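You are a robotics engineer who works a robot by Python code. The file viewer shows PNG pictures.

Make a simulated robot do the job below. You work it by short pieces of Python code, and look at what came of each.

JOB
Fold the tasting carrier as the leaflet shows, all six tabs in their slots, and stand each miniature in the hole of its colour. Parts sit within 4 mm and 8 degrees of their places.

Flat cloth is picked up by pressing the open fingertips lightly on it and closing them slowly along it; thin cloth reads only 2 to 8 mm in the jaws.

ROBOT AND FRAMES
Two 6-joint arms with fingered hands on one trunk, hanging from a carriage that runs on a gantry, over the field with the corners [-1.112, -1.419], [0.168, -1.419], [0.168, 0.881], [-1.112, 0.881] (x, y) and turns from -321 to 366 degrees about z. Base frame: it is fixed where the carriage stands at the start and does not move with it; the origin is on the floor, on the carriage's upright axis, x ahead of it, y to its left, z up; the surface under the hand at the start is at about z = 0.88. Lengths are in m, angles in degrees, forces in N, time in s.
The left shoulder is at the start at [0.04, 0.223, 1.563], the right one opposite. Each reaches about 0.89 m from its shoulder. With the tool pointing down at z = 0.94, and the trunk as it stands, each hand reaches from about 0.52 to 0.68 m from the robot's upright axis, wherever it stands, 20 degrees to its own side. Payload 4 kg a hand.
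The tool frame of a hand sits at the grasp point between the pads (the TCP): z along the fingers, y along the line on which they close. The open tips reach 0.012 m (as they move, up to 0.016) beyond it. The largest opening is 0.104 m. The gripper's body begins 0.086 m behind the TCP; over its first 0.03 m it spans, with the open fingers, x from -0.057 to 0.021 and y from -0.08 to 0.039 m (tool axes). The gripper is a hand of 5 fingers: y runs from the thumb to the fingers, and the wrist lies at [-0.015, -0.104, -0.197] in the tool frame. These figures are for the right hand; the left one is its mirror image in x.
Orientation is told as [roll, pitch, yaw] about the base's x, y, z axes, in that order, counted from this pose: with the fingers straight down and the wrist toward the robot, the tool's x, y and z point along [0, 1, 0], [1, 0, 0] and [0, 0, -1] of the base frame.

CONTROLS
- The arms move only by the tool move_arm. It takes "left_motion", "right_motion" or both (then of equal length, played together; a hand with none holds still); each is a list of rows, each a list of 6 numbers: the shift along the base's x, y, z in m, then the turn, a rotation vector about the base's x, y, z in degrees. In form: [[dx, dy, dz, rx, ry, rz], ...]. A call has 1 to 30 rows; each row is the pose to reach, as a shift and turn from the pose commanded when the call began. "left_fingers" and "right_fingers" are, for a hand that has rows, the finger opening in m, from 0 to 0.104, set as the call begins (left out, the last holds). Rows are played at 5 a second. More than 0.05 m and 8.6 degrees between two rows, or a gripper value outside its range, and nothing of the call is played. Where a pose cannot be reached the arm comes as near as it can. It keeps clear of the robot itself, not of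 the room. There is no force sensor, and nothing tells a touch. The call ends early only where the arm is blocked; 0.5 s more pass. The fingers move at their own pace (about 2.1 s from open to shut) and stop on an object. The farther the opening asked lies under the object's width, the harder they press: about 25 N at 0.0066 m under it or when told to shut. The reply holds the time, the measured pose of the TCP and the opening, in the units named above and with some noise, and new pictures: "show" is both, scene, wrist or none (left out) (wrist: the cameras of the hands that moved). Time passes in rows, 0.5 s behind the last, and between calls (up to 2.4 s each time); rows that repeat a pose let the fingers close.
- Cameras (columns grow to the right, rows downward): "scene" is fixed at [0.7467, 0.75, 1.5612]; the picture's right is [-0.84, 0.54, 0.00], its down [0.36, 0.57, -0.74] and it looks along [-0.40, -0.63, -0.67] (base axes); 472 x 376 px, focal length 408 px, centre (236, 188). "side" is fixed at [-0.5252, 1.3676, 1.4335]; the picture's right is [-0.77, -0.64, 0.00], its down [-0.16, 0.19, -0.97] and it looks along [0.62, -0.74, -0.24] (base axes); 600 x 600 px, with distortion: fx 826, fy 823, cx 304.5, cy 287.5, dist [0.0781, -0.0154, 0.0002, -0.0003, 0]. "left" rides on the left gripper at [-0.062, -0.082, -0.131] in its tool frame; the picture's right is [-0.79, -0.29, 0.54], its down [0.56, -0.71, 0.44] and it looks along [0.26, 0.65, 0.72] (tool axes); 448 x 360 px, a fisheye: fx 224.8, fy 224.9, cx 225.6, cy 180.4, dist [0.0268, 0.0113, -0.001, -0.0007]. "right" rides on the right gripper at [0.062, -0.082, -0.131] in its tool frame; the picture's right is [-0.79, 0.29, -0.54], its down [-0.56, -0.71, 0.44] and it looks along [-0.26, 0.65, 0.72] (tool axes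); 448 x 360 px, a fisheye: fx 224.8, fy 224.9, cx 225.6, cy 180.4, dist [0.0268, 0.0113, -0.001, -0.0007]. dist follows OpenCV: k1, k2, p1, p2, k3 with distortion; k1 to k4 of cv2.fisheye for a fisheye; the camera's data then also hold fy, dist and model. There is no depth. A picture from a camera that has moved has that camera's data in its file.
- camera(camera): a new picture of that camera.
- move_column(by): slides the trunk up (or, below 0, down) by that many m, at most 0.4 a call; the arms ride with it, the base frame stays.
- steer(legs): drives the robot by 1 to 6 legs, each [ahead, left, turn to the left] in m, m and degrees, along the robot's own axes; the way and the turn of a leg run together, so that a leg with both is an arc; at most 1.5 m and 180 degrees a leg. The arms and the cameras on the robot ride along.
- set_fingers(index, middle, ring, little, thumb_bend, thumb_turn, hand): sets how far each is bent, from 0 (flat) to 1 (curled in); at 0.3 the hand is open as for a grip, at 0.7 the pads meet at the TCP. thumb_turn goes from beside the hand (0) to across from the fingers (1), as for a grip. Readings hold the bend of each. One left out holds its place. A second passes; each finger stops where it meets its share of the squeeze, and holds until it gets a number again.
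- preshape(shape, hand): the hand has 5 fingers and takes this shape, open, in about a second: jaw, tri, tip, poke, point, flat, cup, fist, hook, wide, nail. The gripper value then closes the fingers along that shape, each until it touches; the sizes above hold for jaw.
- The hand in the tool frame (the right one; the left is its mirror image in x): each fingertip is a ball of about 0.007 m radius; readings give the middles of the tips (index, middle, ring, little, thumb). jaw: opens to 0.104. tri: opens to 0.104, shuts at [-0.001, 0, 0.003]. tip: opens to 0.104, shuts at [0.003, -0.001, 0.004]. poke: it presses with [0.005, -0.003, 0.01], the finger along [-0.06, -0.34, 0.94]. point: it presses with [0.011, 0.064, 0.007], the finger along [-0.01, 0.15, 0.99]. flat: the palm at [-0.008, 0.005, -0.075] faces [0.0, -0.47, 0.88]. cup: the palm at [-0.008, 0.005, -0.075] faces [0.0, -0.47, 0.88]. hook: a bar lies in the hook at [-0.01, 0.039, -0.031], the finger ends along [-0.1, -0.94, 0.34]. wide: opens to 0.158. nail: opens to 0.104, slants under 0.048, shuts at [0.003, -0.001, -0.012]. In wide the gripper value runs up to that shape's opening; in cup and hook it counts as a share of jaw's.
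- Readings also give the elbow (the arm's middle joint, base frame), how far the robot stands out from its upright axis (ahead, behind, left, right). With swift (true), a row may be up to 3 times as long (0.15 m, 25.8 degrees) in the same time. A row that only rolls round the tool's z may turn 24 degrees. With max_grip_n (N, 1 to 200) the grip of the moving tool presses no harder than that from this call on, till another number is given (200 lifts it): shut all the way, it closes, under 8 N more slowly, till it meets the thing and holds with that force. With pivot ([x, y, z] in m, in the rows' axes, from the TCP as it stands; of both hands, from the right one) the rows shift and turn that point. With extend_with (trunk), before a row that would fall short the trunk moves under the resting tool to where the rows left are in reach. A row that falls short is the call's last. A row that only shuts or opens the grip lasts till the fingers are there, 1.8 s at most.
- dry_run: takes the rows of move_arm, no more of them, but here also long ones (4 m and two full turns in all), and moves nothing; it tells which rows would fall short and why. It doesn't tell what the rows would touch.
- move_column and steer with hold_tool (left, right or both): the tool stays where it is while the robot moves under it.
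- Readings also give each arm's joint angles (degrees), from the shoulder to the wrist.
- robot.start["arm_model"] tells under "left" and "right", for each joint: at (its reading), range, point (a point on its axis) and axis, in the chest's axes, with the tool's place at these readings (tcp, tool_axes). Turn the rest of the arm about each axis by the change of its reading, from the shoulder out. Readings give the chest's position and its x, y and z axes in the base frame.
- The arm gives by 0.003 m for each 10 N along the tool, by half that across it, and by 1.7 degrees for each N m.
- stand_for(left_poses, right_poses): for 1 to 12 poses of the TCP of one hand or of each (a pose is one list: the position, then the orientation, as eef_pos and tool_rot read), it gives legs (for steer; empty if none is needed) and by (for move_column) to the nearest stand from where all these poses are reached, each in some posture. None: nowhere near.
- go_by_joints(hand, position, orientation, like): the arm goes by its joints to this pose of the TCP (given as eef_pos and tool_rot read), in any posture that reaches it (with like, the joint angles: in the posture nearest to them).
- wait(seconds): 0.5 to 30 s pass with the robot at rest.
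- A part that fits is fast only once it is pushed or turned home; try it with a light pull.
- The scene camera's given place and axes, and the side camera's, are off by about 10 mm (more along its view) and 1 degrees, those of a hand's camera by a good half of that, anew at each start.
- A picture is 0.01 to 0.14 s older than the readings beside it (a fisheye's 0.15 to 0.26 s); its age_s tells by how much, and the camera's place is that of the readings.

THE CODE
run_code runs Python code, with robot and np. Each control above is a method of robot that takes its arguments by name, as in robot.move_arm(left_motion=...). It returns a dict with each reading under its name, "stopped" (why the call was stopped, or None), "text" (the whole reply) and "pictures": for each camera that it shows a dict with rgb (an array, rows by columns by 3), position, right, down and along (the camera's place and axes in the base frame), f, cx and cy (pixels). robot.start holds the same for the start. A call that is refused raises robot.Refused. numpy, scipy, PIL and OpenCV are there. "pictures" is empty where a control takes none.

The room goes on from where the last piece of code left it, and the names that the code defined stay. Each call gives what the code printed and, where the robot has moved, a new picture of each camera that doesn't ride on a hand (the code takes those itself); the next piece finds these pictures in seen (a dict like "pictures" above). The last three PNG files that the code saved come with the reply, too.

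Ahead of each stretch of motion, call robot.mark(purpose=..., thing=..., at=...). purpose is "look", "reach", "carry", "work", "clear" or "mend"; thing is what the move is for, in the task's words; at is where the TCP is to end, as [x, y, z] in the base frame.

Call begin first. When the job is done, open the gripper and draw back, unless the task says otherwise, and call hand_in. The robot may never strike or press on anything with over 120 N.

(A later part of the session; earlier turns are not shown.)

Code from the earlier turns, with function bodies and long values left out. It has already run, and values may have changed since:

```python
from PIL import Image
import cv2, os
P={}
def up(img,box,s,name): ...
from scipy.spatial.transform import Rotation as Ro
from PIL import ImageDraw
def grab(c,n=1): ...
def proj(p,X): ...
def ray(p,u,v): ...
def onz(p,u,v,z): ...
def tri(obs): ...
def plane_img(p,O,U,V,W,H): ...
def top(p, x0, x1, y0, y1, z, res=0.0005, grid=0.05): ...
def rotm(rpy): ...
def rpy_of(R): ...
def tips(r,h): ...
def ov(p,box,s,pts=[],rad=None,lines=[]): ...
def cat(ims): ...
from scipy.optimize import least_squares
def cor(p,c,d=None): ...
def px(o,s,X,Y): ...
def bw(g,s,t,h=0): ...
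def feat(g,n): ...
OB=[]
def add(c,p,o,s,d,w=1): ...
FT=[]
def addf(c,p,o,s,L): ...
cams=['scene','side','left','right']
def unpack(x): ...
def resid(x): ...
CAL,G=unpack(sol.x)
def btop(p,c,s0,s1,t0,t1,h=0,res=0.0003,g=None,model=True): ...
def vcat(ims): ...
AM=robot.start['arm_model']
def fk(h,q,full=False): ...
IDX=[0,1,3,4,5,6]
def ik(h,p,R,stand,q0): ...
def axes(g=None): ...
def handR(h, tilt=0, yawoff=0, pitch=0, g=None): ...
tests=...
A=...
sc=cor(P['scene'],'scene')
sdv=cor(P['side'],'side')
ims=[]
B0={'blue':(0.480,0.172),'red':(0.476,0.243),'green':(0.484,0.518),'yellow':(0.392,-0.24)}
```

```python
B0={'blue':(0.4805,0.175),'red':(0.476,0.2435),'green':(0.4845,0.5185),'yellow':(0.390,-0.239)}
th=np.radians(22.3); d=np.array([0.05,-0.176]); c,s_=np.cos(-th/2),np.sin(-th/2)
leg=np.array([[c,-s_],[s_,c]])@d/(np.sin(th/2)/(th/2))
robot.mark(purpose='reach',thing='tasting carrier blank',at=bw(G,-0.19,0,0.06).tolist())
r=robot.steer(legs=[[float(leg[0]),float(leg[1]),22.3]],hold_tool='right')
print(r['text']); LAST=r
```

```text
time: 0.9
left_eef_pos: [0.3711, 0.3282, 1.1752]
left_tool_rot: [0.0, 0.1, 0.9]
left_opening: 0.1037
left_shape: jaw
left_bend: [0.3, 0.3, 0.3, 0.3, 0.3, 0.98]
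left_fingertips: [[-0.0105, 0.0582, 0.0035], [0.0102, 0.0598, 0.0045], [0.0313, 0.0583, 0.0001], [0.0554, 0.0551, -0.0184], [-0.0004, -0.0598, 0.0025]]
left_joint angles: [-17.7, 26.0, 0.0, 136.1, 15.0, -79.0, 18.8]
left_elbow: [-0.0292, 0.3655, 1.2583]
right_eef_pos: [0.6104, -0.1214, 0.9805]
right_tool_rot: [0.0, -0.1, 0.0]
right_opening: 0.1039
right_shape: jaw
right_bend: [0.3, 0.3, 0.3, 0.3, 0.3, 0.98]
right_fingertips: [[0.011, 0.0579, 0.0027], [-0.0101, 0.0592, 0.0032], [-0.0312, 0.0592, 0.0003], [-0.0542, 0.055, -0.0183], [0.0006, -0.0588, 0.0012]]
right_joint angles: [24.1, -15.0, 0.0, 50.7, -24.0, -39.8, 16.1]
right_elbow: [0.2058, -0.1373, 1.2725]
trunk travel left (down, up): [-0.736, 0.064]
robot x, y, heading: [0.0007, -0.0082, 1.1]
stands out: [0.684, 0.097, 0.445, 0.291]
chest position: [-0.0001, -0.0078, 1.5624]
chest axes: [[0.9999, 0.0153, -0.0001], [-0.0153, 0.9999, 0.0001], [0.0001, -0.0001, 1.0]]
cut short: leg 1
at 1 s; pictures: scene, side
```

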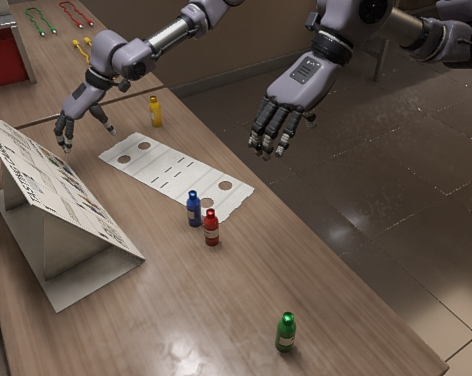

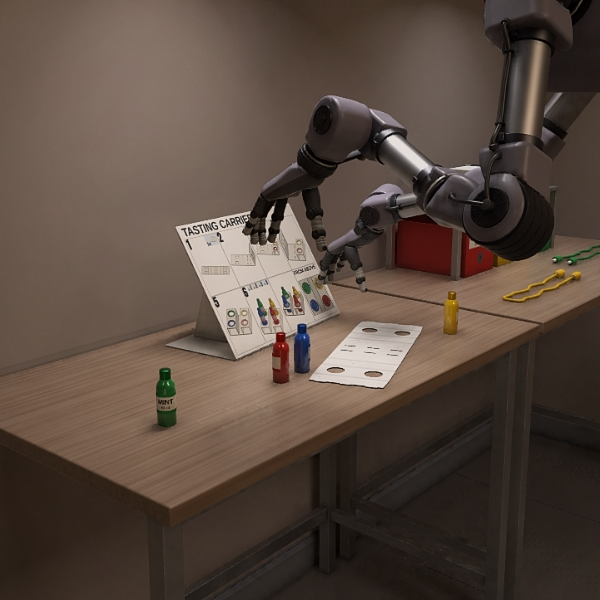

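```python
from scipy.spatial.transform import Slerp
CMD={}
def sync(r,hs=('left','right')):
    for h in hs: CMD[h]=(np.array(r[h+'_eef_pos'],float),rotm(r[h+'_tool_rot']))
sync(LAST)
def seg(a,b,n=None,step=0.04,astep=7.5,ease=False):
    (p0,Ra),(p1,Rb)=a,b; rv=Ro.from_matrix(Rb@Ra.T).as_rotvec()
    if n is None: n=max(1,int(np.ceil(max(np.linalg.norm(p1-p0)/step,np.degrees(np.linalg.norm(rv))/astep))))
    us=np.arange(1,n+1)/n
    if ease: us=0.5*us+0.5*(3*us**2-2*us**3)
    return [(p0+(p1-p0)*u,Ro.from_rotvec(rv*u).as_matrix()@Ra) for u in us]
def path(h,wps,**k):
    out=[];a=CMD[h]
    for b in wps: out+=seg(a,b,**k); a=b
    return out
def rows(h,poses):
    p0,Ra=CMD[h]
    return [[float(v) for v in np.r_[p-p0,Ro.from_matrix(R@Ra.T).as_rotvec(degrees=True)]] for p,R in poses]
def brief(r,hs=('left','right')):
    print('t',r['time'],'stopped',r['stopped'],'chest',r['chest position'])
    for l in r['text'].split('\n'):
        if not any(l.startswith(k) for k in('time','left_','right_','trunk tr','robot x','stands','chest')): print('  !',l)
    for h in hs:
        p=np.array(r[h+'_eef_pos']); R=rotm(r[h+'_tool_rot'])
        print(h,'stz',np.round(tob(p)*1000,1),'err',np.round((tob(p)-tob(CMD[h][0]))*1000,1),np.round(Ro.from_matrix(R@CMD[h][1].T).as_rotvec(degrees=True),1),'open',r[h+'_opening'],r[h+'_shape'],r[h+'_bend'],'q',r[h+'_joint angles'])
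        print('   tips',np.round(tob(tips(r,h))*1000,1).tolist())
def tob(X,g=None):
    g=g or G; es,et=axes(g); d=np.asarray(X)-[g['cx'],g['cy'],g['z']]
    return np.stack([d@es,d@et,d[...,2]],-1)
HIST=[]
def mv(left=None,right=None,lf=None,rf=None,dry=False,quiet=False,**k):
    global LAST
    n=max(len(left or []),len(right or [])); a={}
    for h,ps,f in(('left',left,lf),('right',right,rf)):
        if ps:
            ps=list(ps)+[ps[-1]]*(n-len(ps)); a[h+'_motion']=rows(h,ps)
            if f is not None and not dry: a[h+'_fingers']=float(f)
    if dry:
        r=robot.dry_run(**a); print(r['text']); return r
    r=robot.move_arm(**a,**k); LAST=r; HIST.append(r)
    for h,ps in(('left',left),('right',right)):
        if ps: CMD[h]=ps[-1]
    if not quiet: brief(r,[h for h,ps in(('left',left),('right',right)) if ps])
    return r
pr=path('right',[(np.array([0.445,-0.20,1.04]),rotm([0,0,91]))],n=14,ease=True)
pl=path('left',[(np.array([0.435,0.085,1.06]),Ro.from_euler('x',-15,degrees=True).as_matrix()@rotm([0,0,-89]))],n=14,ease=True)
print(pl[-1][1][:,2])
mv(pl,pr,dry=True);
```

```text
[-4.75104106e-17 -2.58819045e-01 -9.65925826e-01]
right hand would fall short: row 2, 3, 4, 5, 6, 7, 8, 9, 10, 11, 12, 13, 14 (row 2: the arm would meet the robot's body; short by 0.012 m and 6.0 degrees; another posture of the arm reaches the last pose; with extend_with the robot looks for a place from which the rows are in reach)
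left fingertips at the last pose, as now bent (base frame): [[0.425, 0.028, 1.072], [0.446, 0.027, 1.071], [0.467, 0.029, 1.075], [0.491, 0.038, 1.091], [0.434, 0.142, 1.043]]
right fingertips at the last pose, as now bent (base frame): [[0.433, -0.143, 1.038], [0.454, -0.142, 1.037], [0.475, -0.141, 1.041], [0.499, -0.145, 1.059], [0.446, -0.26, 1.039]]
at 1 s; pictures: scene, side
```

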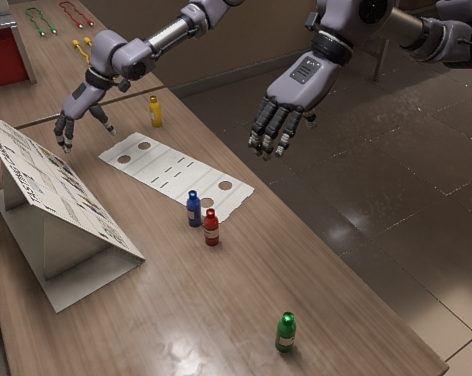

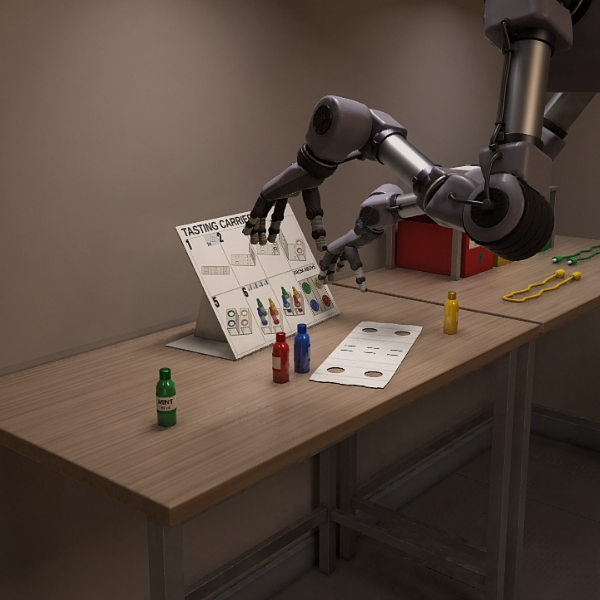

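```python
def stand_of(r):
    a=r['chest axes'][0]; c=r['chest position']; return (c[0],c[1],np.degrees(np.arctan2(a[1],a[0])),c[2])
def qs(h,poses,stand=None,q=None,pr=True):
    stand=stand or stand_of(LAST); q=q if q is not None else LAST[h+'_joint angles']; out=[]
    for p,R in poses:
        q,e,mg=ik(h,p,R,stand,q); out.append(q)
        if pr: print(np.round(q[IDX]),round(e,1))
    return out
qs('right',pr[:5]); print()
def spline(h,wps,n,ease=True):
    from scipy.interpolate import CubicSpline
    from scipy.spatial.transform import RotationSpline
    W=[CMD[h]]+wps
    d=[max(np.linalg.norm(W[i+1][0]-W[i][0])/0.045,np.degrees(Ro.from_matrix(W[i+1][1]@W[i][1].T).magnitude())/8,1e-3) for i in range(len(W)-1)]
    u=np.r_[0,np.cumsum(d)];u/=u[-1]
    us=np.arange(1,n+1)/n
    if ease: us=0.65*us+0.35*(3*us**2-2*us**3)
    us=np.clip(us,0,1)
    cs=CubicSpline(u,[w[0] for w in W],bc_type='natural'); rs=Slerp(u,Ro.from_matrix([w[1] for w in W]))
    return [(cs(x),rs(x).as_matrix()) for x in us]
pr=spline('right',[(np.array([0.56,-0.19,1.015]),rotm([0,0,35])),(np.array([0.445,-0.20,1.04]),rotm([0,0,91]))],15)
qs('right',pr)
pl=path('left',[pl[-1]],n=15,ease=True)
mv(pl,pr,dry=True);
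```

```text
[ 22. -15.  55. -19. -41.   8.] 0.0
[ 20. -14.  60. -12. -44.  -2.] 0.0
[ 19. -13.  66.  -5. -48. -12.] 0.0
[ 17. -11.  71.   3. -53. -22.] 0.0
[ 15.  -9.  75.  10. -58. -32.] 0.0

[ 23. -14.  56. -17. -42.   7.] 0.0
[ 21. -12.  61.  -9. -46.  -4.] 0.0
[ 19. -10.  66.  -2. -50. -13.] 0.0
[ 18.  -8.  71.   6. -54. -22.] 0.0
[ 17.  -5.  75.  13. -59. -30.] 0.0
[ 17.  -3.  78.  19. -64. -38.] 0.0
[ 16.  -0.  81.  25. -69. -44.] 0.0
[ 15.   2.  83.  30. -73. -51.] 0.0
[ 15.   3.  84.  34. -78. -56.] 0.0
[ 14.   4.  86.  37. -82. -62.] 0.0
[ 14.   5.  87.  39. -87. -67.] 0.0
[ 13.   5.  89.  41. -91. -71.] 0.0
[ 13.   5.  90.  42. -94. -75.] 0.0
[ 12.   5.  90.  42. -98. -79.] 0.0
[  12.    5.   91.   43. -101.  -82.] 0.0
every row is in reach
left fingertips at the last pose, as now bent (base frame): [[0.425, 0.028, 1.072], [0.446, 0.027, 1.071], [0.467, 0.029, 1.075], [0.491, 0.038, 1.091], [0.434, 0.142, 1.043]]
right fingertips at the last pose, as now bent (base frame): [[0.433, -0.143, 1.038], [0.454, -0.142, 1.037], [0.475, -0.141, 1.041], [0.499, -0.145, 1.059], [0.446, -0.26, 1.039]]
at 1 s; pictures: scene, side
```

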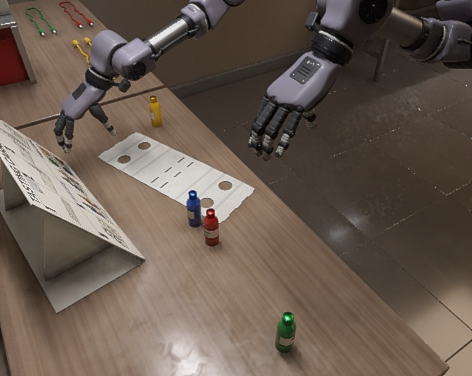

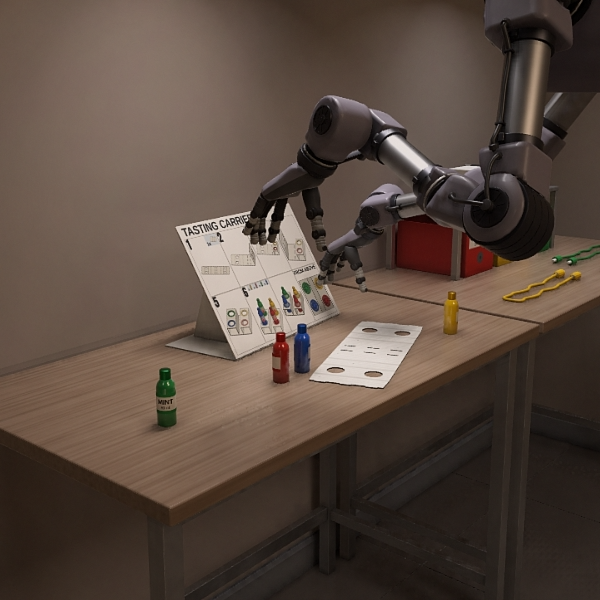

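```python
def fkw(h,q,stand):
    x,y,hd,z=stand; Rc=Ro.from_euler('z',hd,degrees=True).as_matrix(); a,b=fk(h,q); return (Rc@a+[x,y,z],Rc@b)
st=stand_of(LAST); q0=np.array(LAST['right_joint angles'])
for pit,el in [(5,80),(12,75),(20,60),(28,45),(36,35),(45,30)]:
    qa=np.array([pit,-4,0,el,10,-70,-60.]); 
    mid=[fkw('right',q0+(qa-q0)*u,st) for u in np.linspace(0.1,1,10)]
    L=[fkw('right',qa+np.array([0,-i,0,0,0,0,0]),st) for i in range(1,19)]
    t=robot.dry_run(right_motion=rows('right',mid+L))['text'].split('\n')[0]
    print(pit,t[:150])
```

```text
5 right hand would fall short: row 20, 21, 22, 23, 24, 25, 26, 27, 28 (row 20: the arm would meet the robot's body; short by 0.011 m and 1.0 degrees; an
12 right hand would fall short: row 19, 20, 21, 22, 23, 24, 25, 26, 27, 28 (row 19: the arm would meet the robot's body; short by 0.003 m and 0.0 degrees
20 right hand would fall short: row 20, 21, 22, 23, 24, 25, 26, 27, 28 (row 20: the arm would meet the robot's body; short by 0.006 m and 1.0 degrees; an
28 right hand would fall short: row 24, 25, 26, 27, 28 (row 24: the arm would meet the robot's body; short by 0.015 m and 1.0 degrees; another posture of
36 right hand would fall short: row 27, 28 (row 27: the arm would meet the robot's body; short by 0.016 m and 1.0 degrees; another posture of the arm rea
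45 every row is in reach
at 1 s; pictures: scene, side
```

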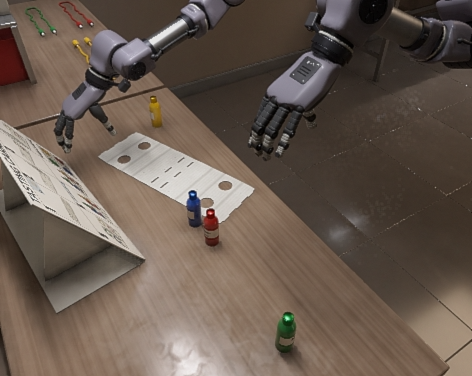

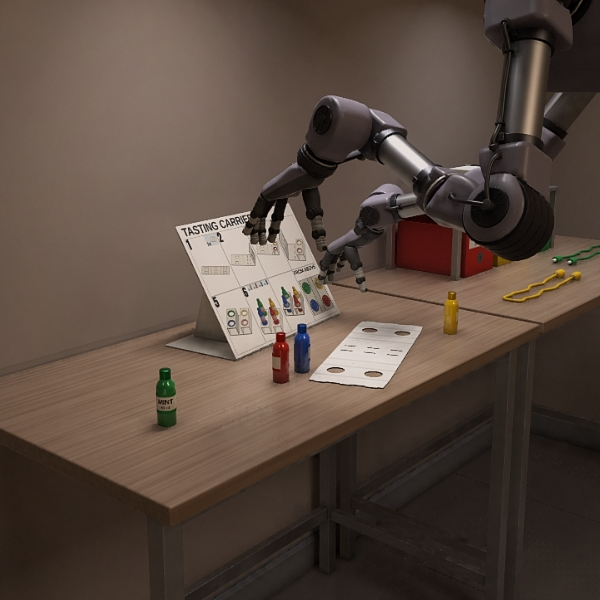

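```python
def rlim(p): return np.interp(p,[12,20,28,36,45],[-12.5,-13,-17,-20,-22.5])
def marg(q,e):
    return min(q[1]-rlim(q[0]),(q[3]-12)/3,(113-abs(q[5]))/2)-e
es,et=axes()
tests=[(-0.19,0.008,0),(-0.19,0.008,-15),(-0.17,0.03,35),(-0.14,0.07,35),(-0.06,0.09,0),(-0.045,0.02,0),(-0.045,0.01,-15),(-0.045,0.05,10)]
for D in [0.44,0.47,0.50,0.53]:
  for z in [1.5626,1.52,1.48,1.44]:
    c=bw(G,0,-D); stand=(c[0],c[1],22.3,z); ms=[]
    for s,zz,tl in tests:
        q,e,mg=ik('right',bw(G,s,0,zz),handR('right',tl),stand,[25,0,0,60,30,-70,-90]); ms.append(marg(q,e))
    print(D,z,np.round(c[:2],3),np.round(ms))
```

```text
0.44 1.5626 [ 0.041 -0.18 ] [13.  2. -2. -7. -1. -0.  9. -6.]
0.44 1.52 [ 0.041 -0.18 ] [14. 14. -4. -9. -3. -2.  6. -8.]
0.44 1.48 [ 0.041 -0.18 ] [ 11.  12.  -6. -15.  -5.  -4.   5. -10.]
0.44 1.44 [ 0.041 -0.18 ] [  8.  10.  -8. -24.  -6.  -5.   4. -19.]
0.47 1.5626 [ 0.013 -0.192] [  9. -11.   0.  -5.   0.   4.  -4.  -3.]
0.47 1.52 [ 0.013 -0.192] [15. 10. -3. -7. -1.  0.  9. -6.]
0.47 1.48 [ 0.013 -0.192] [12. 12. -4. -9. -3. -2.  6. -8.]
0.47 1.44 [ 0.013 -0.192] [  9.  10.  -6. -14.  -4.  -3.   5. -10.]
0.5 1.5626 [-0.015 -0.203] [ -6. -25.   5.  -0.   4.  -2. -19.   2.]
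0.5 1.52 [-0.015 -0.203] [11. -4.  2. -3.  2.  5.  5. -2.]
0.5 1.48 [-0.015 -0.203] [13. 11. -0. -5.  0.  2. 10. -4.]
0.5 1.44 [-0.015 -0.203] [10. 11. -2. -6. -1. -0.  8. -6.]
0.53 1.5626 [-0.042 -0.214] [-22. -40.  -8.   5.   8. -18. -35.  -2.]
0.53 1.52 [-0.042 -0.214] [ -1. -19.   6.   1.   6.   4. -13.   3.]
0.53 1.48 [-0.042 -0.214] [11. -1.  4. -1.  4.  6.  7.  1.]
0.53 1.44 [-0.042 -0.214] [11. 12.  2. -2.  4.  4. 11. -1.]
at 1 s; pictures: none, as the robot has not moved
```

```python
pr=spline('right',[(np.array([0.585,-0.185,1.04]),rotm([0,0,38])),(np.array([0.535,-0.20,1.10]),rotm([0,0,91]))],15)
pl=path('left',[(np.array([0.535,0.075,1.11]),Ro.from_euler('x',-10,degrees=True).as_matrix()@rotm([0,0,-89]))],n=15,ease=True)
r=mv(pl,pr,dry=True)
if 'every row is in reach' in r['text']:
    r=mv(pl,pr,lf=0.0)
    st=stand_of(r); tgt=bw(G,0,-0.535)[:2]; dth=22.3-st[2]; th=np.radians(dth)
    a=-np.radians(st[2])-th/2; leg=np.array([[np.cos(a),-np.sin(a)],[np.sin(a),np.cos(a)]])@(tgt-st[:2])/(np.sin(th/2)/(th/2))
    r=robot.steer(legs=[[float(leg[0]),float(leg[1]),float(dth)]]); LAST=r; sync(r); brief(r); print(stand_of(r),tgt)
```

```text
every row is in reach
left fingertips at the last pose, as now bent (base frame): [[0.525, 0.017, 1.117], [0.546, 0.017, 1.116], [0.567, 0.018, 1.12], [0.591, 0.025, 1.137], [0.534, 0.133, 1.098]]
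right fingertips at the last pose, as now bent (base frame): [[0.523, -0.143, 1.098], [0.544, -0.142, 1.097], [0.565, -0.141, 1.101], [0.589, -0.145, 1.119], [0.536, -0.26, 1.099]]
t 4.4 stopped None chest [-0.0002, -0.0078, 1.5624]
  ! left joints allow a turn about the tool's z of: [70.0, -30.0]
  ! right joints allow a turn about the tool's z of: [90.0, -30.0]
left stz [ 47.3 114.9 227.7] err [-1.1  0.9  0.3] [ 0.2  0.1 -0.1] open 0.0006 jaw [0.69, 0.7, 0.7, 0.71, 0.68, 1.0] q [29.1, -6.9, 0.0, 76.1, 41.4, -99.3, -77.4]
   tips [[43.5, 106.9, 224.0], [36.8, 121.8, 224.5], [30.0, 136.4, 229.3], [27.6, 154.4, 240.4], [57.5, 118.5, 222.8]]
right stz [-206.4    9.7  218.8] err [-0.4  0.2  1.4] [-0.1  0.1  0.2] open 0.1036 jaw [0.3, 0.3, 0.3, 0.3, 0.3, 0.98] q [28.9, 4.4, 0.0, 77.3, 42.3, -103.8, -81.0]
   tips [[-148.4, 20.3, 216.0], [-154.8, 40.4, 215.5], [-162.4, 60.1, 218.4], [-174.6, 80.1, 236.9], [-261.0, -12.1, 217.7]]
t 6.3 stopped None chest [-0.0451, -0.2163, 1.5628]
left stz [ 73.6   1.8 228. ] err [0. 0. 0.] [0. 0. 0.] open 0.0 jaw [0.7, 0.71, 0.71, 0.71, 0.72, 1.0] q [29.0, -6.9, 0.0, 76.2, 41.4, -99.2, -77.3]
   tips [[68.4, -4.9, 224.8], [69.9, 11.6, 224.0], [70.1, 27.4, 229.1], [70.4, 46.0, 240.3], [74.9, 3.0, 226.7]]
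right stz [-202.3   -3.9  217.9] err [0. 0. 0.] [0. 0. 0.] open 0.1036 jaw [0.3, 0.3, 0.3, 0.3, 0.3, 0.98] q [28.9, 4.4, 0.0, 77.3, 42.3, -103.8, -80.8]
   tips [[-144.4, -14.9, 215.2], [-143.1, 6.2, 214.6], [-143.1, 27.3, 217.4], [-147.3, 50.4, 235.9], [-261.1, -4.5, 216.8]]
(-0.0451, -0.2163, np.float64(22.12802614949073), 1.5628) [-0.04695126 -0.21632599]
at 7 s; pictures: scene, side
```

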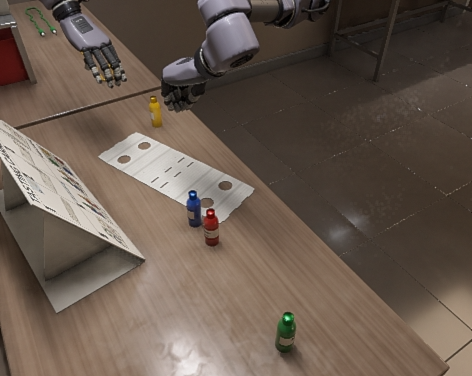

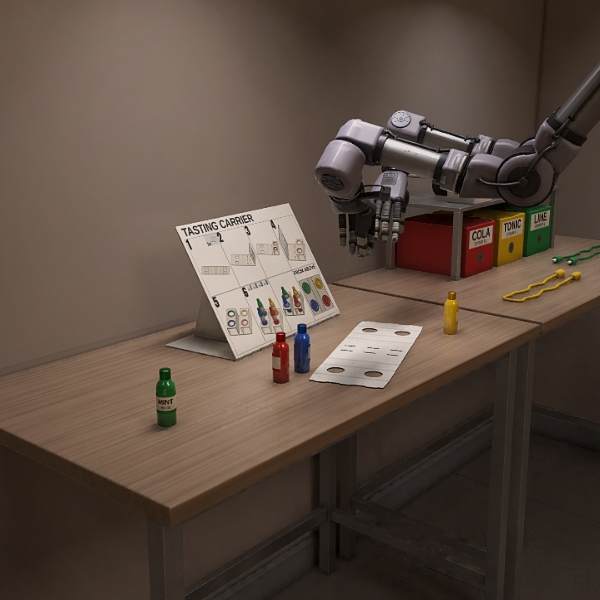

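```python
SH=[]
def shots(cs=('left','right','scene','side'),n=4):
    d={c:grab(c,n) for c in cs}; d['r']=LAST; SH.append(d); return d
shots()
r=robot.move_column(by=-0.11); LAST=r; sync(r); brief(r)
r=robot.preshape(shape='nail',hand='right'); LAST=r; brief(r); print(r['right_fingertips'])
d=shots()
cat([ov(cor(d[c],c),(0,0,448,360),2) for c in('left','right')]).save('a.png')
cat([ov(cor(SH[0][c],c),(0,0,448,360),2) for c in('left','right')]).save('b.png')
```

```text
t 15.4 stopped None chest [-0.0473, -0.2152, 1.4533]
left stz [ 72.7   3.5 119.5] err [0. 0. 0.] [0. 0. 0.] open 0.0 jaw [0.7, 0.71, 0.71, 0.71, 0.72, 1.0] q [29.0, -6.9, 0.0, 76.3, 41.5, -99.4, -77.2]
   tips [[67.5, -3.1, 116.3], [68.9, 13.4, 115.5], [69.2, 29.1, 120.6], [69.4, 47.8, 131.8], [74.0, 4.7, 118.2]]
right stz [-203.7   -3.3  109.2] err [0. 0. 0.] [0. 0. 0.] open 0.1036 jaw [0.3, 0.3, 0.3, 0.3, 0.3, 0.98] q [28.9, 4.4, 0.0, 77.4, 42.3, -103.9, -80.8]
   tips [[-145.8, -14.2, 106.5], [-144.5, 6.9, 105.9], [-144.5, 28.0, 108.7], [-148.6, 51.0, 127.2], [-262.5, -3.9, 108.1]]
t 16.5 stopped None chest [-0.0474, -0.2152, 1.4533]
left stz [ 72.9   3.4 119. ] err [ 0.2 -0.1 -0.5] [0. 0. 0.] open 0.0 jaw [0.7, 0.71, 0.71, 0.71, 0.72, 1.0] q [29.0, -6.9, 0.0, 76.3, 41.5, -99.3, -77.3]
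   tips [[67.6, -3.2, 115.8], [69.1, 13.3, 115.0], [69.4, 29.0, 120.1], [69.6, 47.7, 131.3], [74.1, 4.6, 117.7]]
right stz [-203.6   -3.4  109.1] err [ 0.1 -0.2 -0.1] [0. 0. 0.] open 0.0991 nail [0.32, 0.9, 0.93, 0.93, 0.3, 0.98] q [28.9, 4.4, 0.0, 77.5, 42.3, -103.9, -80.7]
   tips [[-146.6, -14.4, 106.6], [-206.3, 6.8, 151.6], [-210.3, 22.6, 161.1], [-211.6, 39.1, 165.6], [-262.4, -4.1, 108.0]]
[[0.011, 0.057, 0.0025], [-0.0101, -0.0028, -0.0425], [-0.0259, -0.0068, -0.0521], [-0.0423, -0.0081, -0.0566], [0.0006, -0.0588, 0.0012]]
at 22 s; pictures: scene, side, a.png, b.png
```

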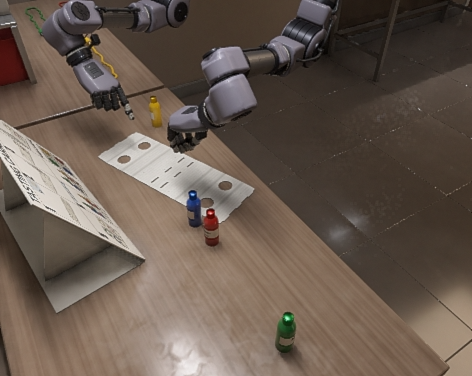

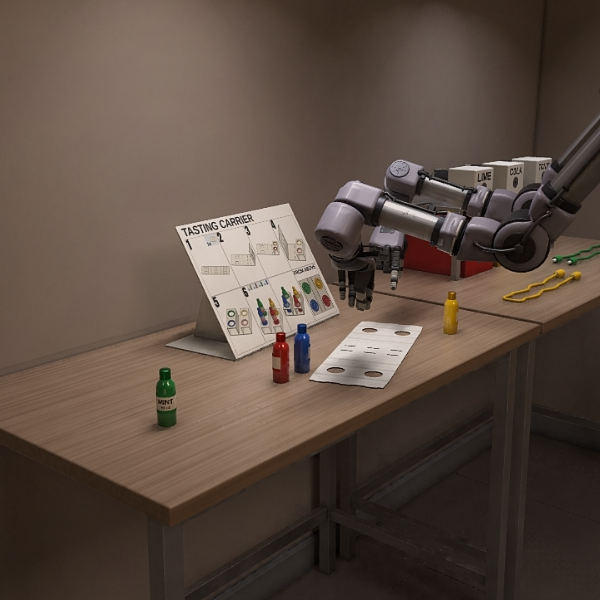

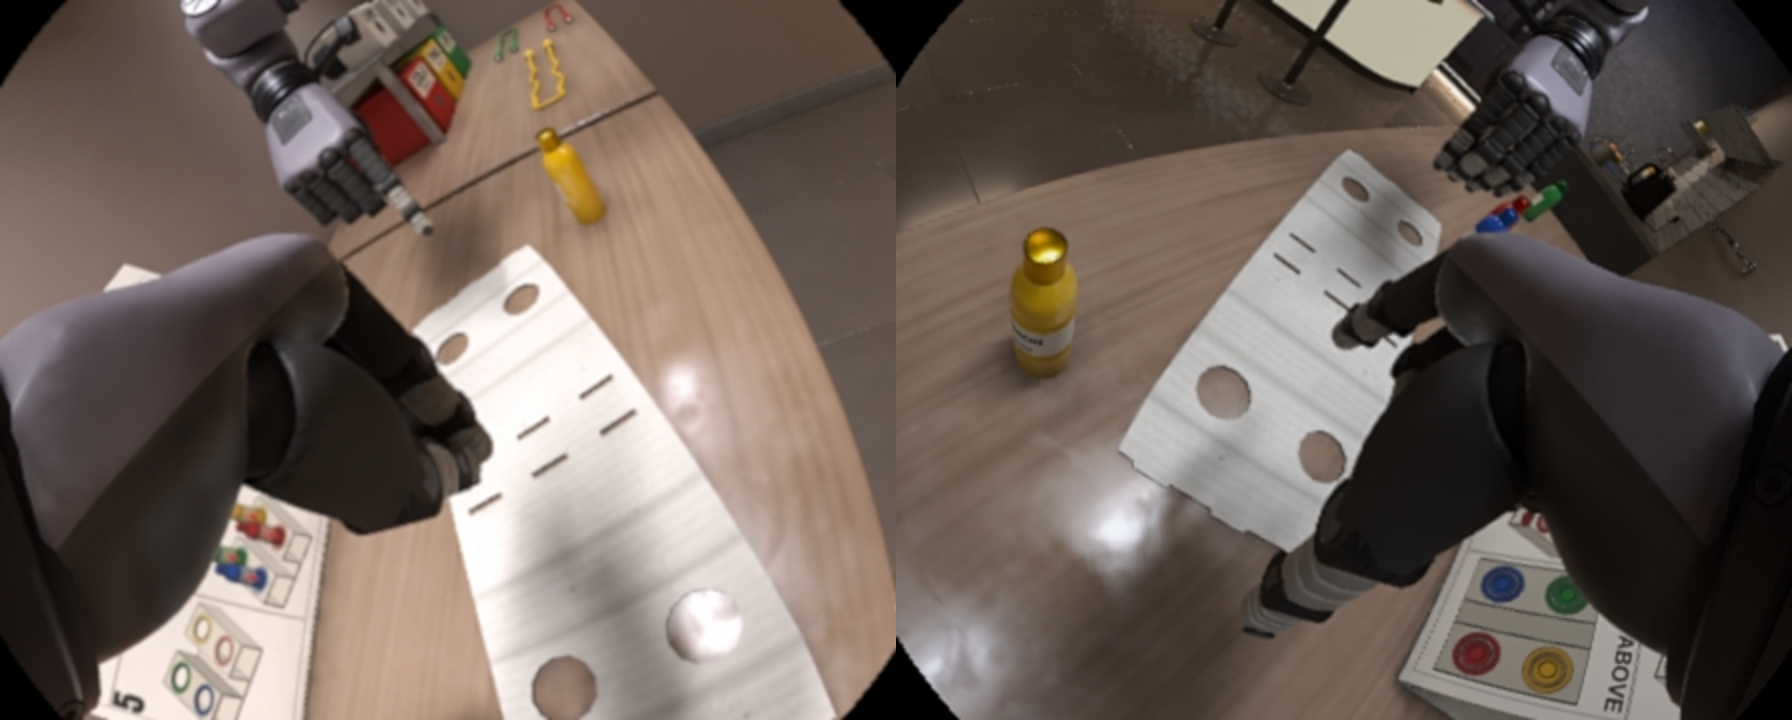

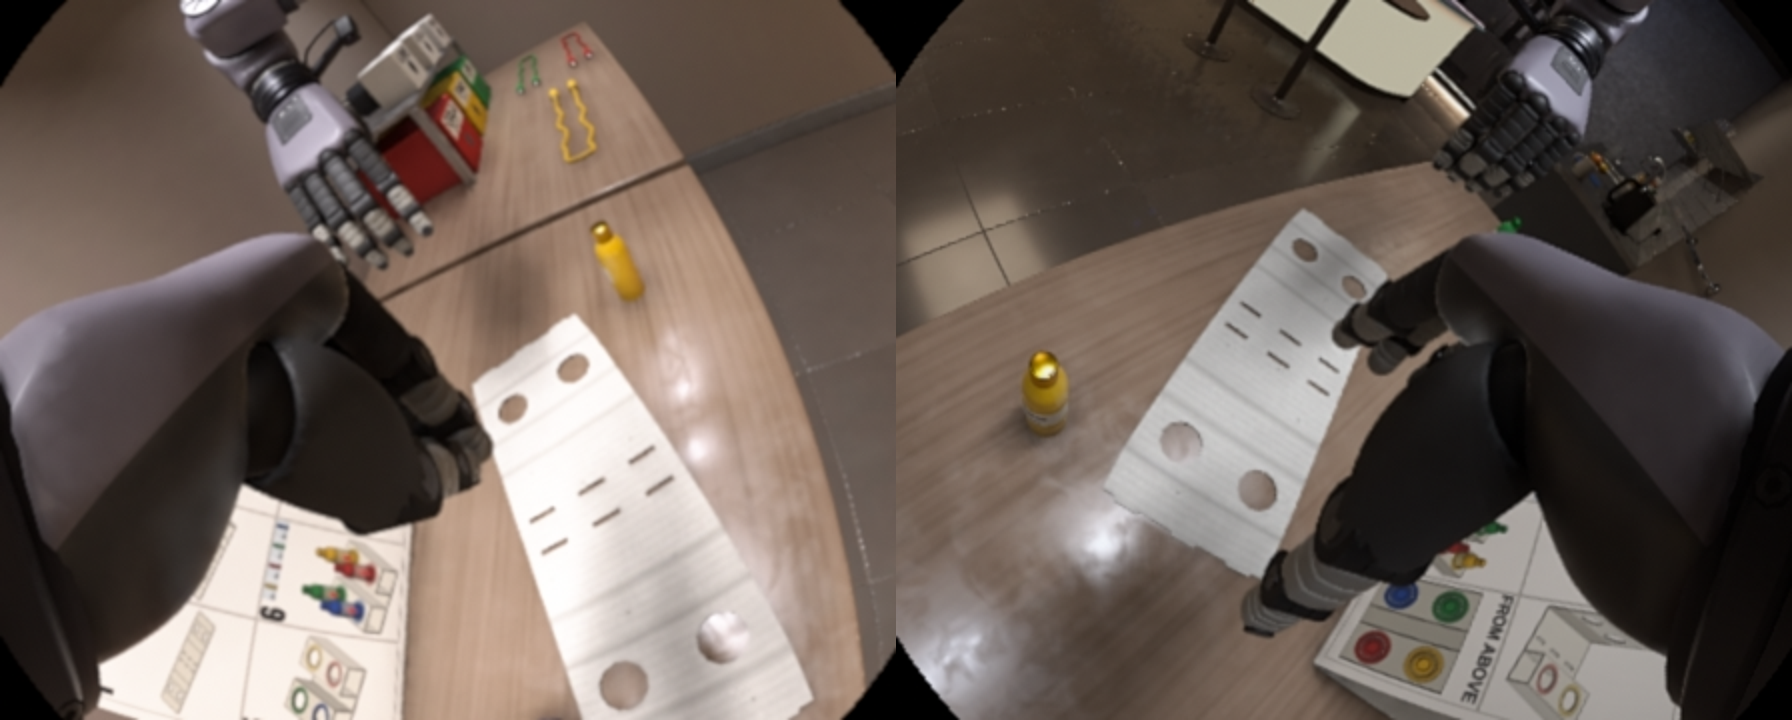

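```python
def detect(p,c,n,g=None,dbg=None):
    g=g or G; X=feat(g,n); es,et=axes(g); res=0.0002; pc=cor(p,c)
    hs,ht=(0.024,0.024) if n[0]=='h' else (0.008,0.019)
    W,H=int(2*hs/res)+1,int(2*ht/res)+1
    O=X-es*hs-et*ht
    im=plane_img(pc,O,es*res,et*res,W,H).astype(float)
    b=im[...,2]; bg=np.median(np.r_[b[0],b[-1],b[:,0],b[:,-1]]); lo=np.percentile(b,25 if n[0]=='h' else 5)
    m=(b<(bg+lo)/2).astype(np.uint8)
    k,lab,st,cen=cv2.connectedComponentsWithStats(m)
    if k<2: return None
    i=1+np.argmax(st[1:,4]); x,y,w,h,a=st[i]
    if x==0 or y==0 or x+w==W or y+h==H: return None
    if n[0]=='h' and not(0.85<a*res*res/(np.pi*0.0175**2)<1.15): return None
    if n[0]=='s' and not(0.021<h*res<0.03): return None
    Y=O+es*res*cen[i][0]+et*res*cen[i][1]
    return proj(pc,Y),np.round(tob(Y,g)-tob(X,g),4)*1000,(w*res,h*res)
FN=[f'h_{a}_{b}' for a in 'LR' for b in 'FN']+[f's_{a}_{b}' for a in 'LR' for b in 'FMN']
OB2=[]
for k,d in enumerate(SH):
    for c in('left','right'):
        for n in FN:
            o=detect(d[c],c,n)
            if o: print(k,c,n,o[1][:2],np.round(o[2],4)); OB2.append((c,d[c],n,o[0],1))
```

```text
0 left h_L_F [1.4 0.4] [0.0362 0.0364]
0 left h_R_F [ 2.5 -0.4] [0.0354 0.0352]
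0 left h_R_N [2.6 0. ] [0.0348 0.035 ]
0 left s_L_F [ 1.6 -0.2] [0.0054 0.0252]
0 left s_L_M [ 1.9 -0.9] [0.006  0.0256]
0 left s_L_N [2.  0.3] [0.006  0.0254]
0 left s_R_F [1.8 0.1] [0.0058 0.0258]
0 left s_R_M [ 2.1 -0.8] [0.006  0.0258]
0 left s_R_N [2.1 0.2] [0.0062 0.0252]
0 right h_L_F [-0.1  1.1] [0.0356 0.0362]
0 right h_L_N [-0.8  2.5] [0.0354 0.036 ]
0 right h_R_F [0.1 2.1] [0.037  0.0372]
0 right h_R_N [ 2.7 -0.4] [0.0356 0.0364]
0 right s_L_F [-0.2  1.3] [0.0068 0.0262]
0 right s_L_M [0.1 0.8] [0.0066 0.0262]
0 right s_L_N [0.1 2.2] [0.0064 0.0246]
0 right s_R_F [0.1 1.7] [0.0066 0.0264]
0 right s_R_M [0.2 1.5] [0.0064 0.0262]
0 right s_R_N [0.2 1.8] [0.0062 0.0254]
1 left h_R_N [2.6 0.3] [0.0352 0.036 ]
1 left s_L_F [ 1.5 -0.6] [0.0056 0.0258]
1 left s_L_M [ 1.7 -0.2] [0.0054 0.0254]
1 left s_L_N [1.6 0.7] [0.0056 0.0254]
1 left s_R_M [ 1.7 -0.4] [0.0054 0.0256]
1 left s_R_N [1.7 0. ] [0.0054 0.0258]
1 right h_L_F [-6.1 -2.1] [0.0348 0.0368]
1 right h_L_N [-6.   1.4] [0.034  0.0354]
1 right h_R_F [-1.3  0.1] [0.0358 0.0358]
1 right h_R_N [-0.7  0.4] [0.0356 0.0364]
1 right s_L_M [-3.5  0.3] [0.0058 0.0252]
1 right s_L_N [-3.5  1.8] [0.006  0.0254]
1 right s_R_N [-2.9  0.9] [0.0058 0.0252]
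at 22 s; pictures: none, as the robot has not moved
```

```python
G['Wc']=0.072
def feat(g,n):
    k,sd,tt=n.split('_'); sg=1 if sd=='L' else -1; tg={'F':1,'M':0,'N':-1}[tt]
    if k=='h': return bw(g,sg*(g['c2']+g['c3'])/2,tg*g['th'])
    if k=='s': return bw(g,sg*g['s0'],tg*g['ts'])
    if k=='e': return bw(g,sg*g['e'],tg*0.072)
    return bw(g,sg*g[k],tg*0.075)
names=['cx','cy','z','yaw','s0','c1','c2','c3','e','th','ts']
def BA():
    global CAL,G
    AO=OB+OB2
    ids=sorted({id(o[1]) for o in AO if o[0] in('left','right')}); 
    def unp(x): return {c:x[6*i:6*i+6] for i,c in enumerate(cams)},dict(zip(names,x[24:24+len(names)])),{k:x[24+len(names)+6*i:][:6] for i,k in enumerate(ids)}
    def res(x):
        C,g,N=unp(x); r=[]; cache={}
        def pc(p,c):
            if id(p) not in cache: cache[id(p)]=cor(p,c,C[c]+N.get(id(p),0))
            return cache[id(p)]
        for c,p,n,uv,w in AO: r+=list((proj(pc(p,c),feat(g,n))-uv)*w/(0.35 if n[0] in 'hs' else 0.8))
        for c,p,X,uv in FT: r+=list((proj(cor(p,c,C[c]),X)-uv)/(0.8 if c in('scene','side') else 1.0))
        for c in cams:
            k=1 if c in('scene','side') else 0.55
            r+=list(C[c][:3]/(0.01*k))+list(C[c][3:]/(0.0175*k))
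        for k in ids: r+=list(N[k][:3]/0.0006)+list(N[k][3:]/0.0015)
        return np.array(r)
    x0=np.r_[np.concatenate([CAL[c] for c in cams]),[G[n] for n in names],np.zeros(6*len(ids))]
    sol=least_squares(res,x0,x_scale=0.01,loss='soft_l1',f_scale=2)
    C,g,N=unp(sol.x); CAL=C; G.update(g); sd=np.sqrt(np.diag(np.linalg.inv(sol.jac.T@sol.jac)))
    for c in cams: print(c,np.round(CAL[c][:3]*1000,1),np.round(np.degrees(CAL[c][3:]),2))
    print([(n,round(G[n],4),round(sd[24+i],4)) for i,n in enumerate(names)]); print(np.sqrt(np.mean(sol.fun**2)))
    for k in ids: print(np.round(N[k][:3]*1000,1),np.round(np.degrees(N[k][3:]),2))
OB2=[o for o in OB2 if not(o[0]=='right' and o[1] is SH[0]['right'] and o[2][0:3]=='h_R')]
BA()
for k,d in enumerate(SH):
    for c in('left','right'):
        print(k,c,[(n,o[1][:2].tolist()) for n in FN for o in [detect(d[c],c,n)] if o])
vcat([btop(SH[1]['right'],'right',-0.235,0.03,-0.09,0.09,res=0.0002)]).save('a.png')
```

```text
scene [ 14.6  -4.9 -14.8] [-0.75 -0.21 -0.31]
side [ 3.8 -1.  10.6] [ 0.27 -0.13  0.08]
left [-3.8 -0.1  5. ] [0.28 0.2  0.32]
right [7.  0.5 1.9] [ 0.03  0.12 -0.42]
[('cx', np.float64(0.4479), np.float64(0.0005)), ('cy', np.float64(-0.0126), np.float64(0.0004)), ('z', np.float64(0.8819), np.float64(0.0007)), ('yaw', np.float64(0.3883), np.float64(0.0017)), ('s0', np.float64(0.0163), np.float64(0.0001)), ('c1', np.float64(0.0738), np.float64(0.001)), ('c2', np.float64(0.1141), np.float64(0.0007)), ('c3', np.float64(0.172), np.float64(0.0007)), ('e', np.float64(0.2095), np.float64(0.0008)), ('th', np.float64(0.0379), np.float64(0.0002)), ('ts', np.float64(0.0499), np.float64(0.0002))]
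0.5684144546034408
[-0.4  0.3 -0.1] [-0.05 -0.07 -0.01]
[ 0.  -0.1  0.1] [ 0.01 -0.01 -0.02]
[ 0.2 -0.3 -0.3] [0.06 0.05 0.01]
[ 0.1  0.3 -0. ] [-0.02  0.01 -0.01]
[-0.  -0.1 -0.1] [0.   0.   0.01]
[-0.1  0.5 -0. ] [-0.04 -0.01  0.05]
0 left [('h_L_F', [0.2, 0.5]), ('h_R_F', [0.2, 0.2]), ('h_R_N', [0.2, 0.1]), ('s_L_F', [0.1, 0.2]), ('s_L_M', [0.3, -0.8]), ('s_L_N', [0.4, 0.1]), ('s_R_F', [0.1, 0.4]), ('s_R_M', [0.3, -0.6]), ('s_R_N', [0.3, 0.0])]
0 right [('h_L_F', [2.5, 0.2]), ('h_L_N', [2.0, 1.0]), ('h_R_F', [0.7, 1.4]), ('h_R_N', [3.3, -1.5]), ('s_L_F', [1.3, 0.6]), ('s_L_M', [1.6, -0.3]), ('s_L_N', [1.8, 0.8]), ('s_R_F', [1.3, 1.0]), ('s_R_M', [1.5, 0.5]), ('s_R_N', [1.6, 0.5])]
1 left [('h_R_N', [-0.1, 0.4]), ('s_L_F', [0.0, -0.2]), ('s_L_M', [0.2, -0.1]), ('s_L_N', [0.1, 0.5]), ('s_R_M', [-0.0, -0.3]), ('s_R_N', [-0.0, -0.1])]
1 right [('h_L_N', [-2.4, 0.4]), ('h_R_F', [-1.0, -0.2]), ('h_R_N', [-0.3, -0.3]), ('s_L_M', [-1.8, -0.3]), ('s_L_N', [-1.6, 0.8]), ('s_R_N', [-1.4, -0.1])]
at 22 s; pictures: a.png
```

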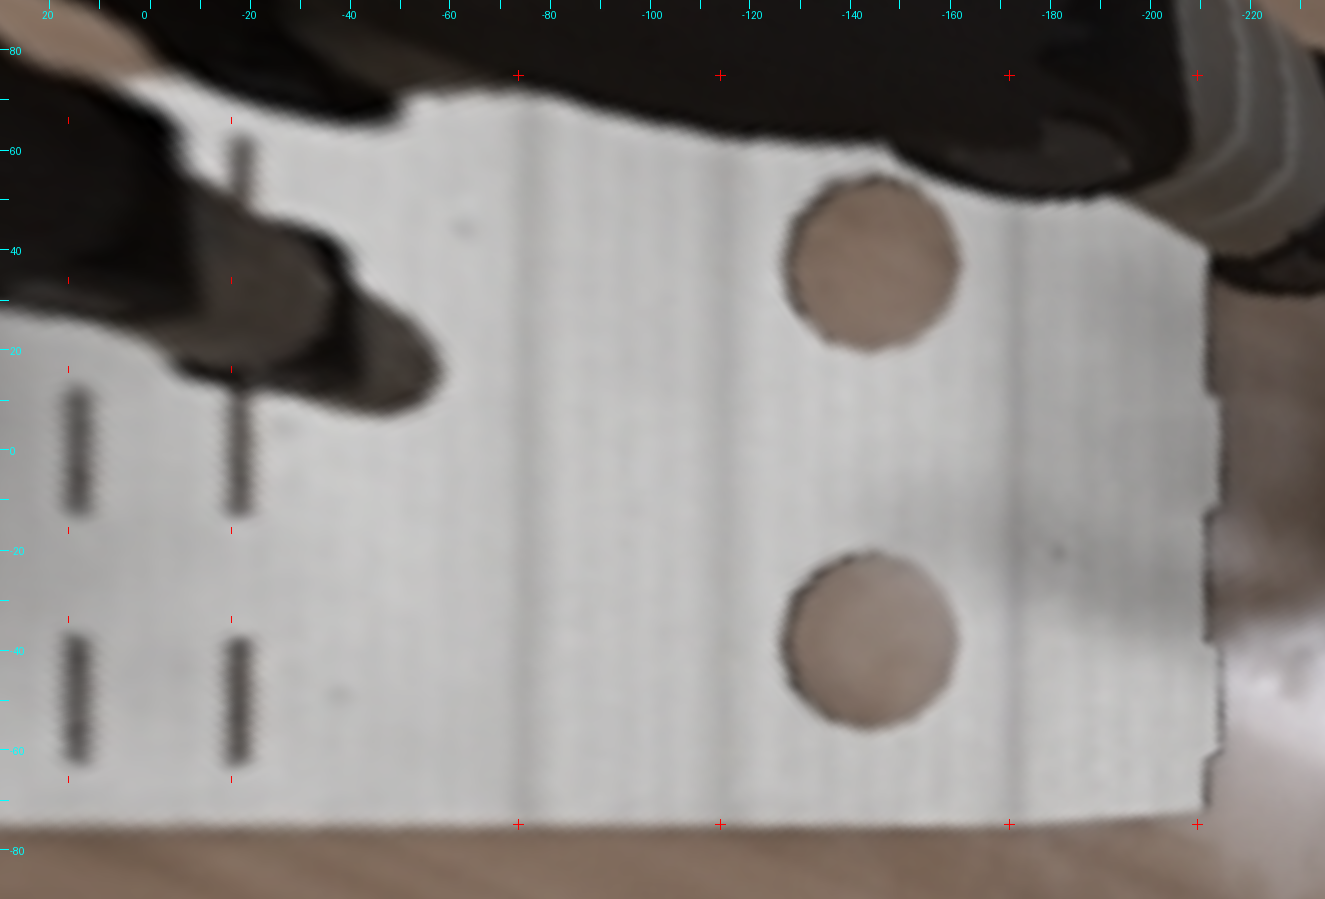

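```python
def B(s,t,h): return bw(G,s/1000,t/1000,h/1000)
robot.mark(purpose='reach',thing='tasting carrier: base (left hand) and right wing end (right hand)',at=B(-192,0,16).tolist())
pl=path('left',[(B(58,-3,30),handR('left',-10))],n=5,ease=True)+[(B(58,-3,18),handR('left',-10)),(B(58,-3,13),handR('left',-10))]
pr=path('right',[(B(-194,0,18),handR('right',0))],n=7,ease=True)
r=mv(pl,pr,rf=0.044); print(r['right_fingertips'])
d=shots()
c='right'; ov(cor(d[c],c),(120,130,330,330),5,tips(r,c)[[0,4]],0.007).save('a.png')
c='left'; ov(cor(d[c],c),(150,60,360,280),5,np.vstack([tips(r,'right')[[0,4]],tips(r,c)]),0.007).save('b.png')
cat([ov(cor(d['side'],'side'),(320,270,440,380),7),ov(cor(d['scene'],'scene'),(70,90,180,200),7)]).save('c.png')
```

```text
t 23.8 stopped None chest [-0.0474, -0.2152, 1.4534]
  ! left joints allow a turn about the tool's z of: [20.0, -30.0]
  ! right joints allow a turn about the tool's z of: [90.0, -20.0]
left stz [57.7 -4.7 12.4] err [-0.3 -1.7 -0.6] [0.1 0.3 0. ] open 0.0 jaw [0.7, 0.71, 0.71, 0.71, 0.73, 1.0] q [31.4, -7.1, 0.0, 52.7, 41.1, -83.0, -91.0]
   tips [[52.5, -11.3, 9.2], [54.0, 5.2, 8.5], [54.3, 20.9, 13.5], [54.5, 39.5, 24.8], [59.0, -3.5, 11.1]]
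right stz [-193.7    1.    16.1] err [ 0.3  1.  -1.9] [-0.1  0.2  0.2] open 0.0406 nail [0.63, 0.93, 0.95, 0.96, 0.4, 1.0] q [31.7, 2.4, 0.0, 55.9, 39.0, -89.2, -92.6]
   tips [[-167.0, -7.6, 26.7], [-199.0, 11.8, 63.4], [-201.3, 27.3, 70.9], [-203.4, 42.4, 77.9], [-223.8, 0.8, 28.1]]
[[0.0085, 0.0268, -0.0105], [-0.0106, -0.0053, -0.0473], [-0.0261, -0.0077, -0.0549], [-0.0412, -0.0098, -0.0619], [0.0003, -0.0301, -0.012]]
at 24 s; pictures: scene, side, a.png, b.png, c.png
```

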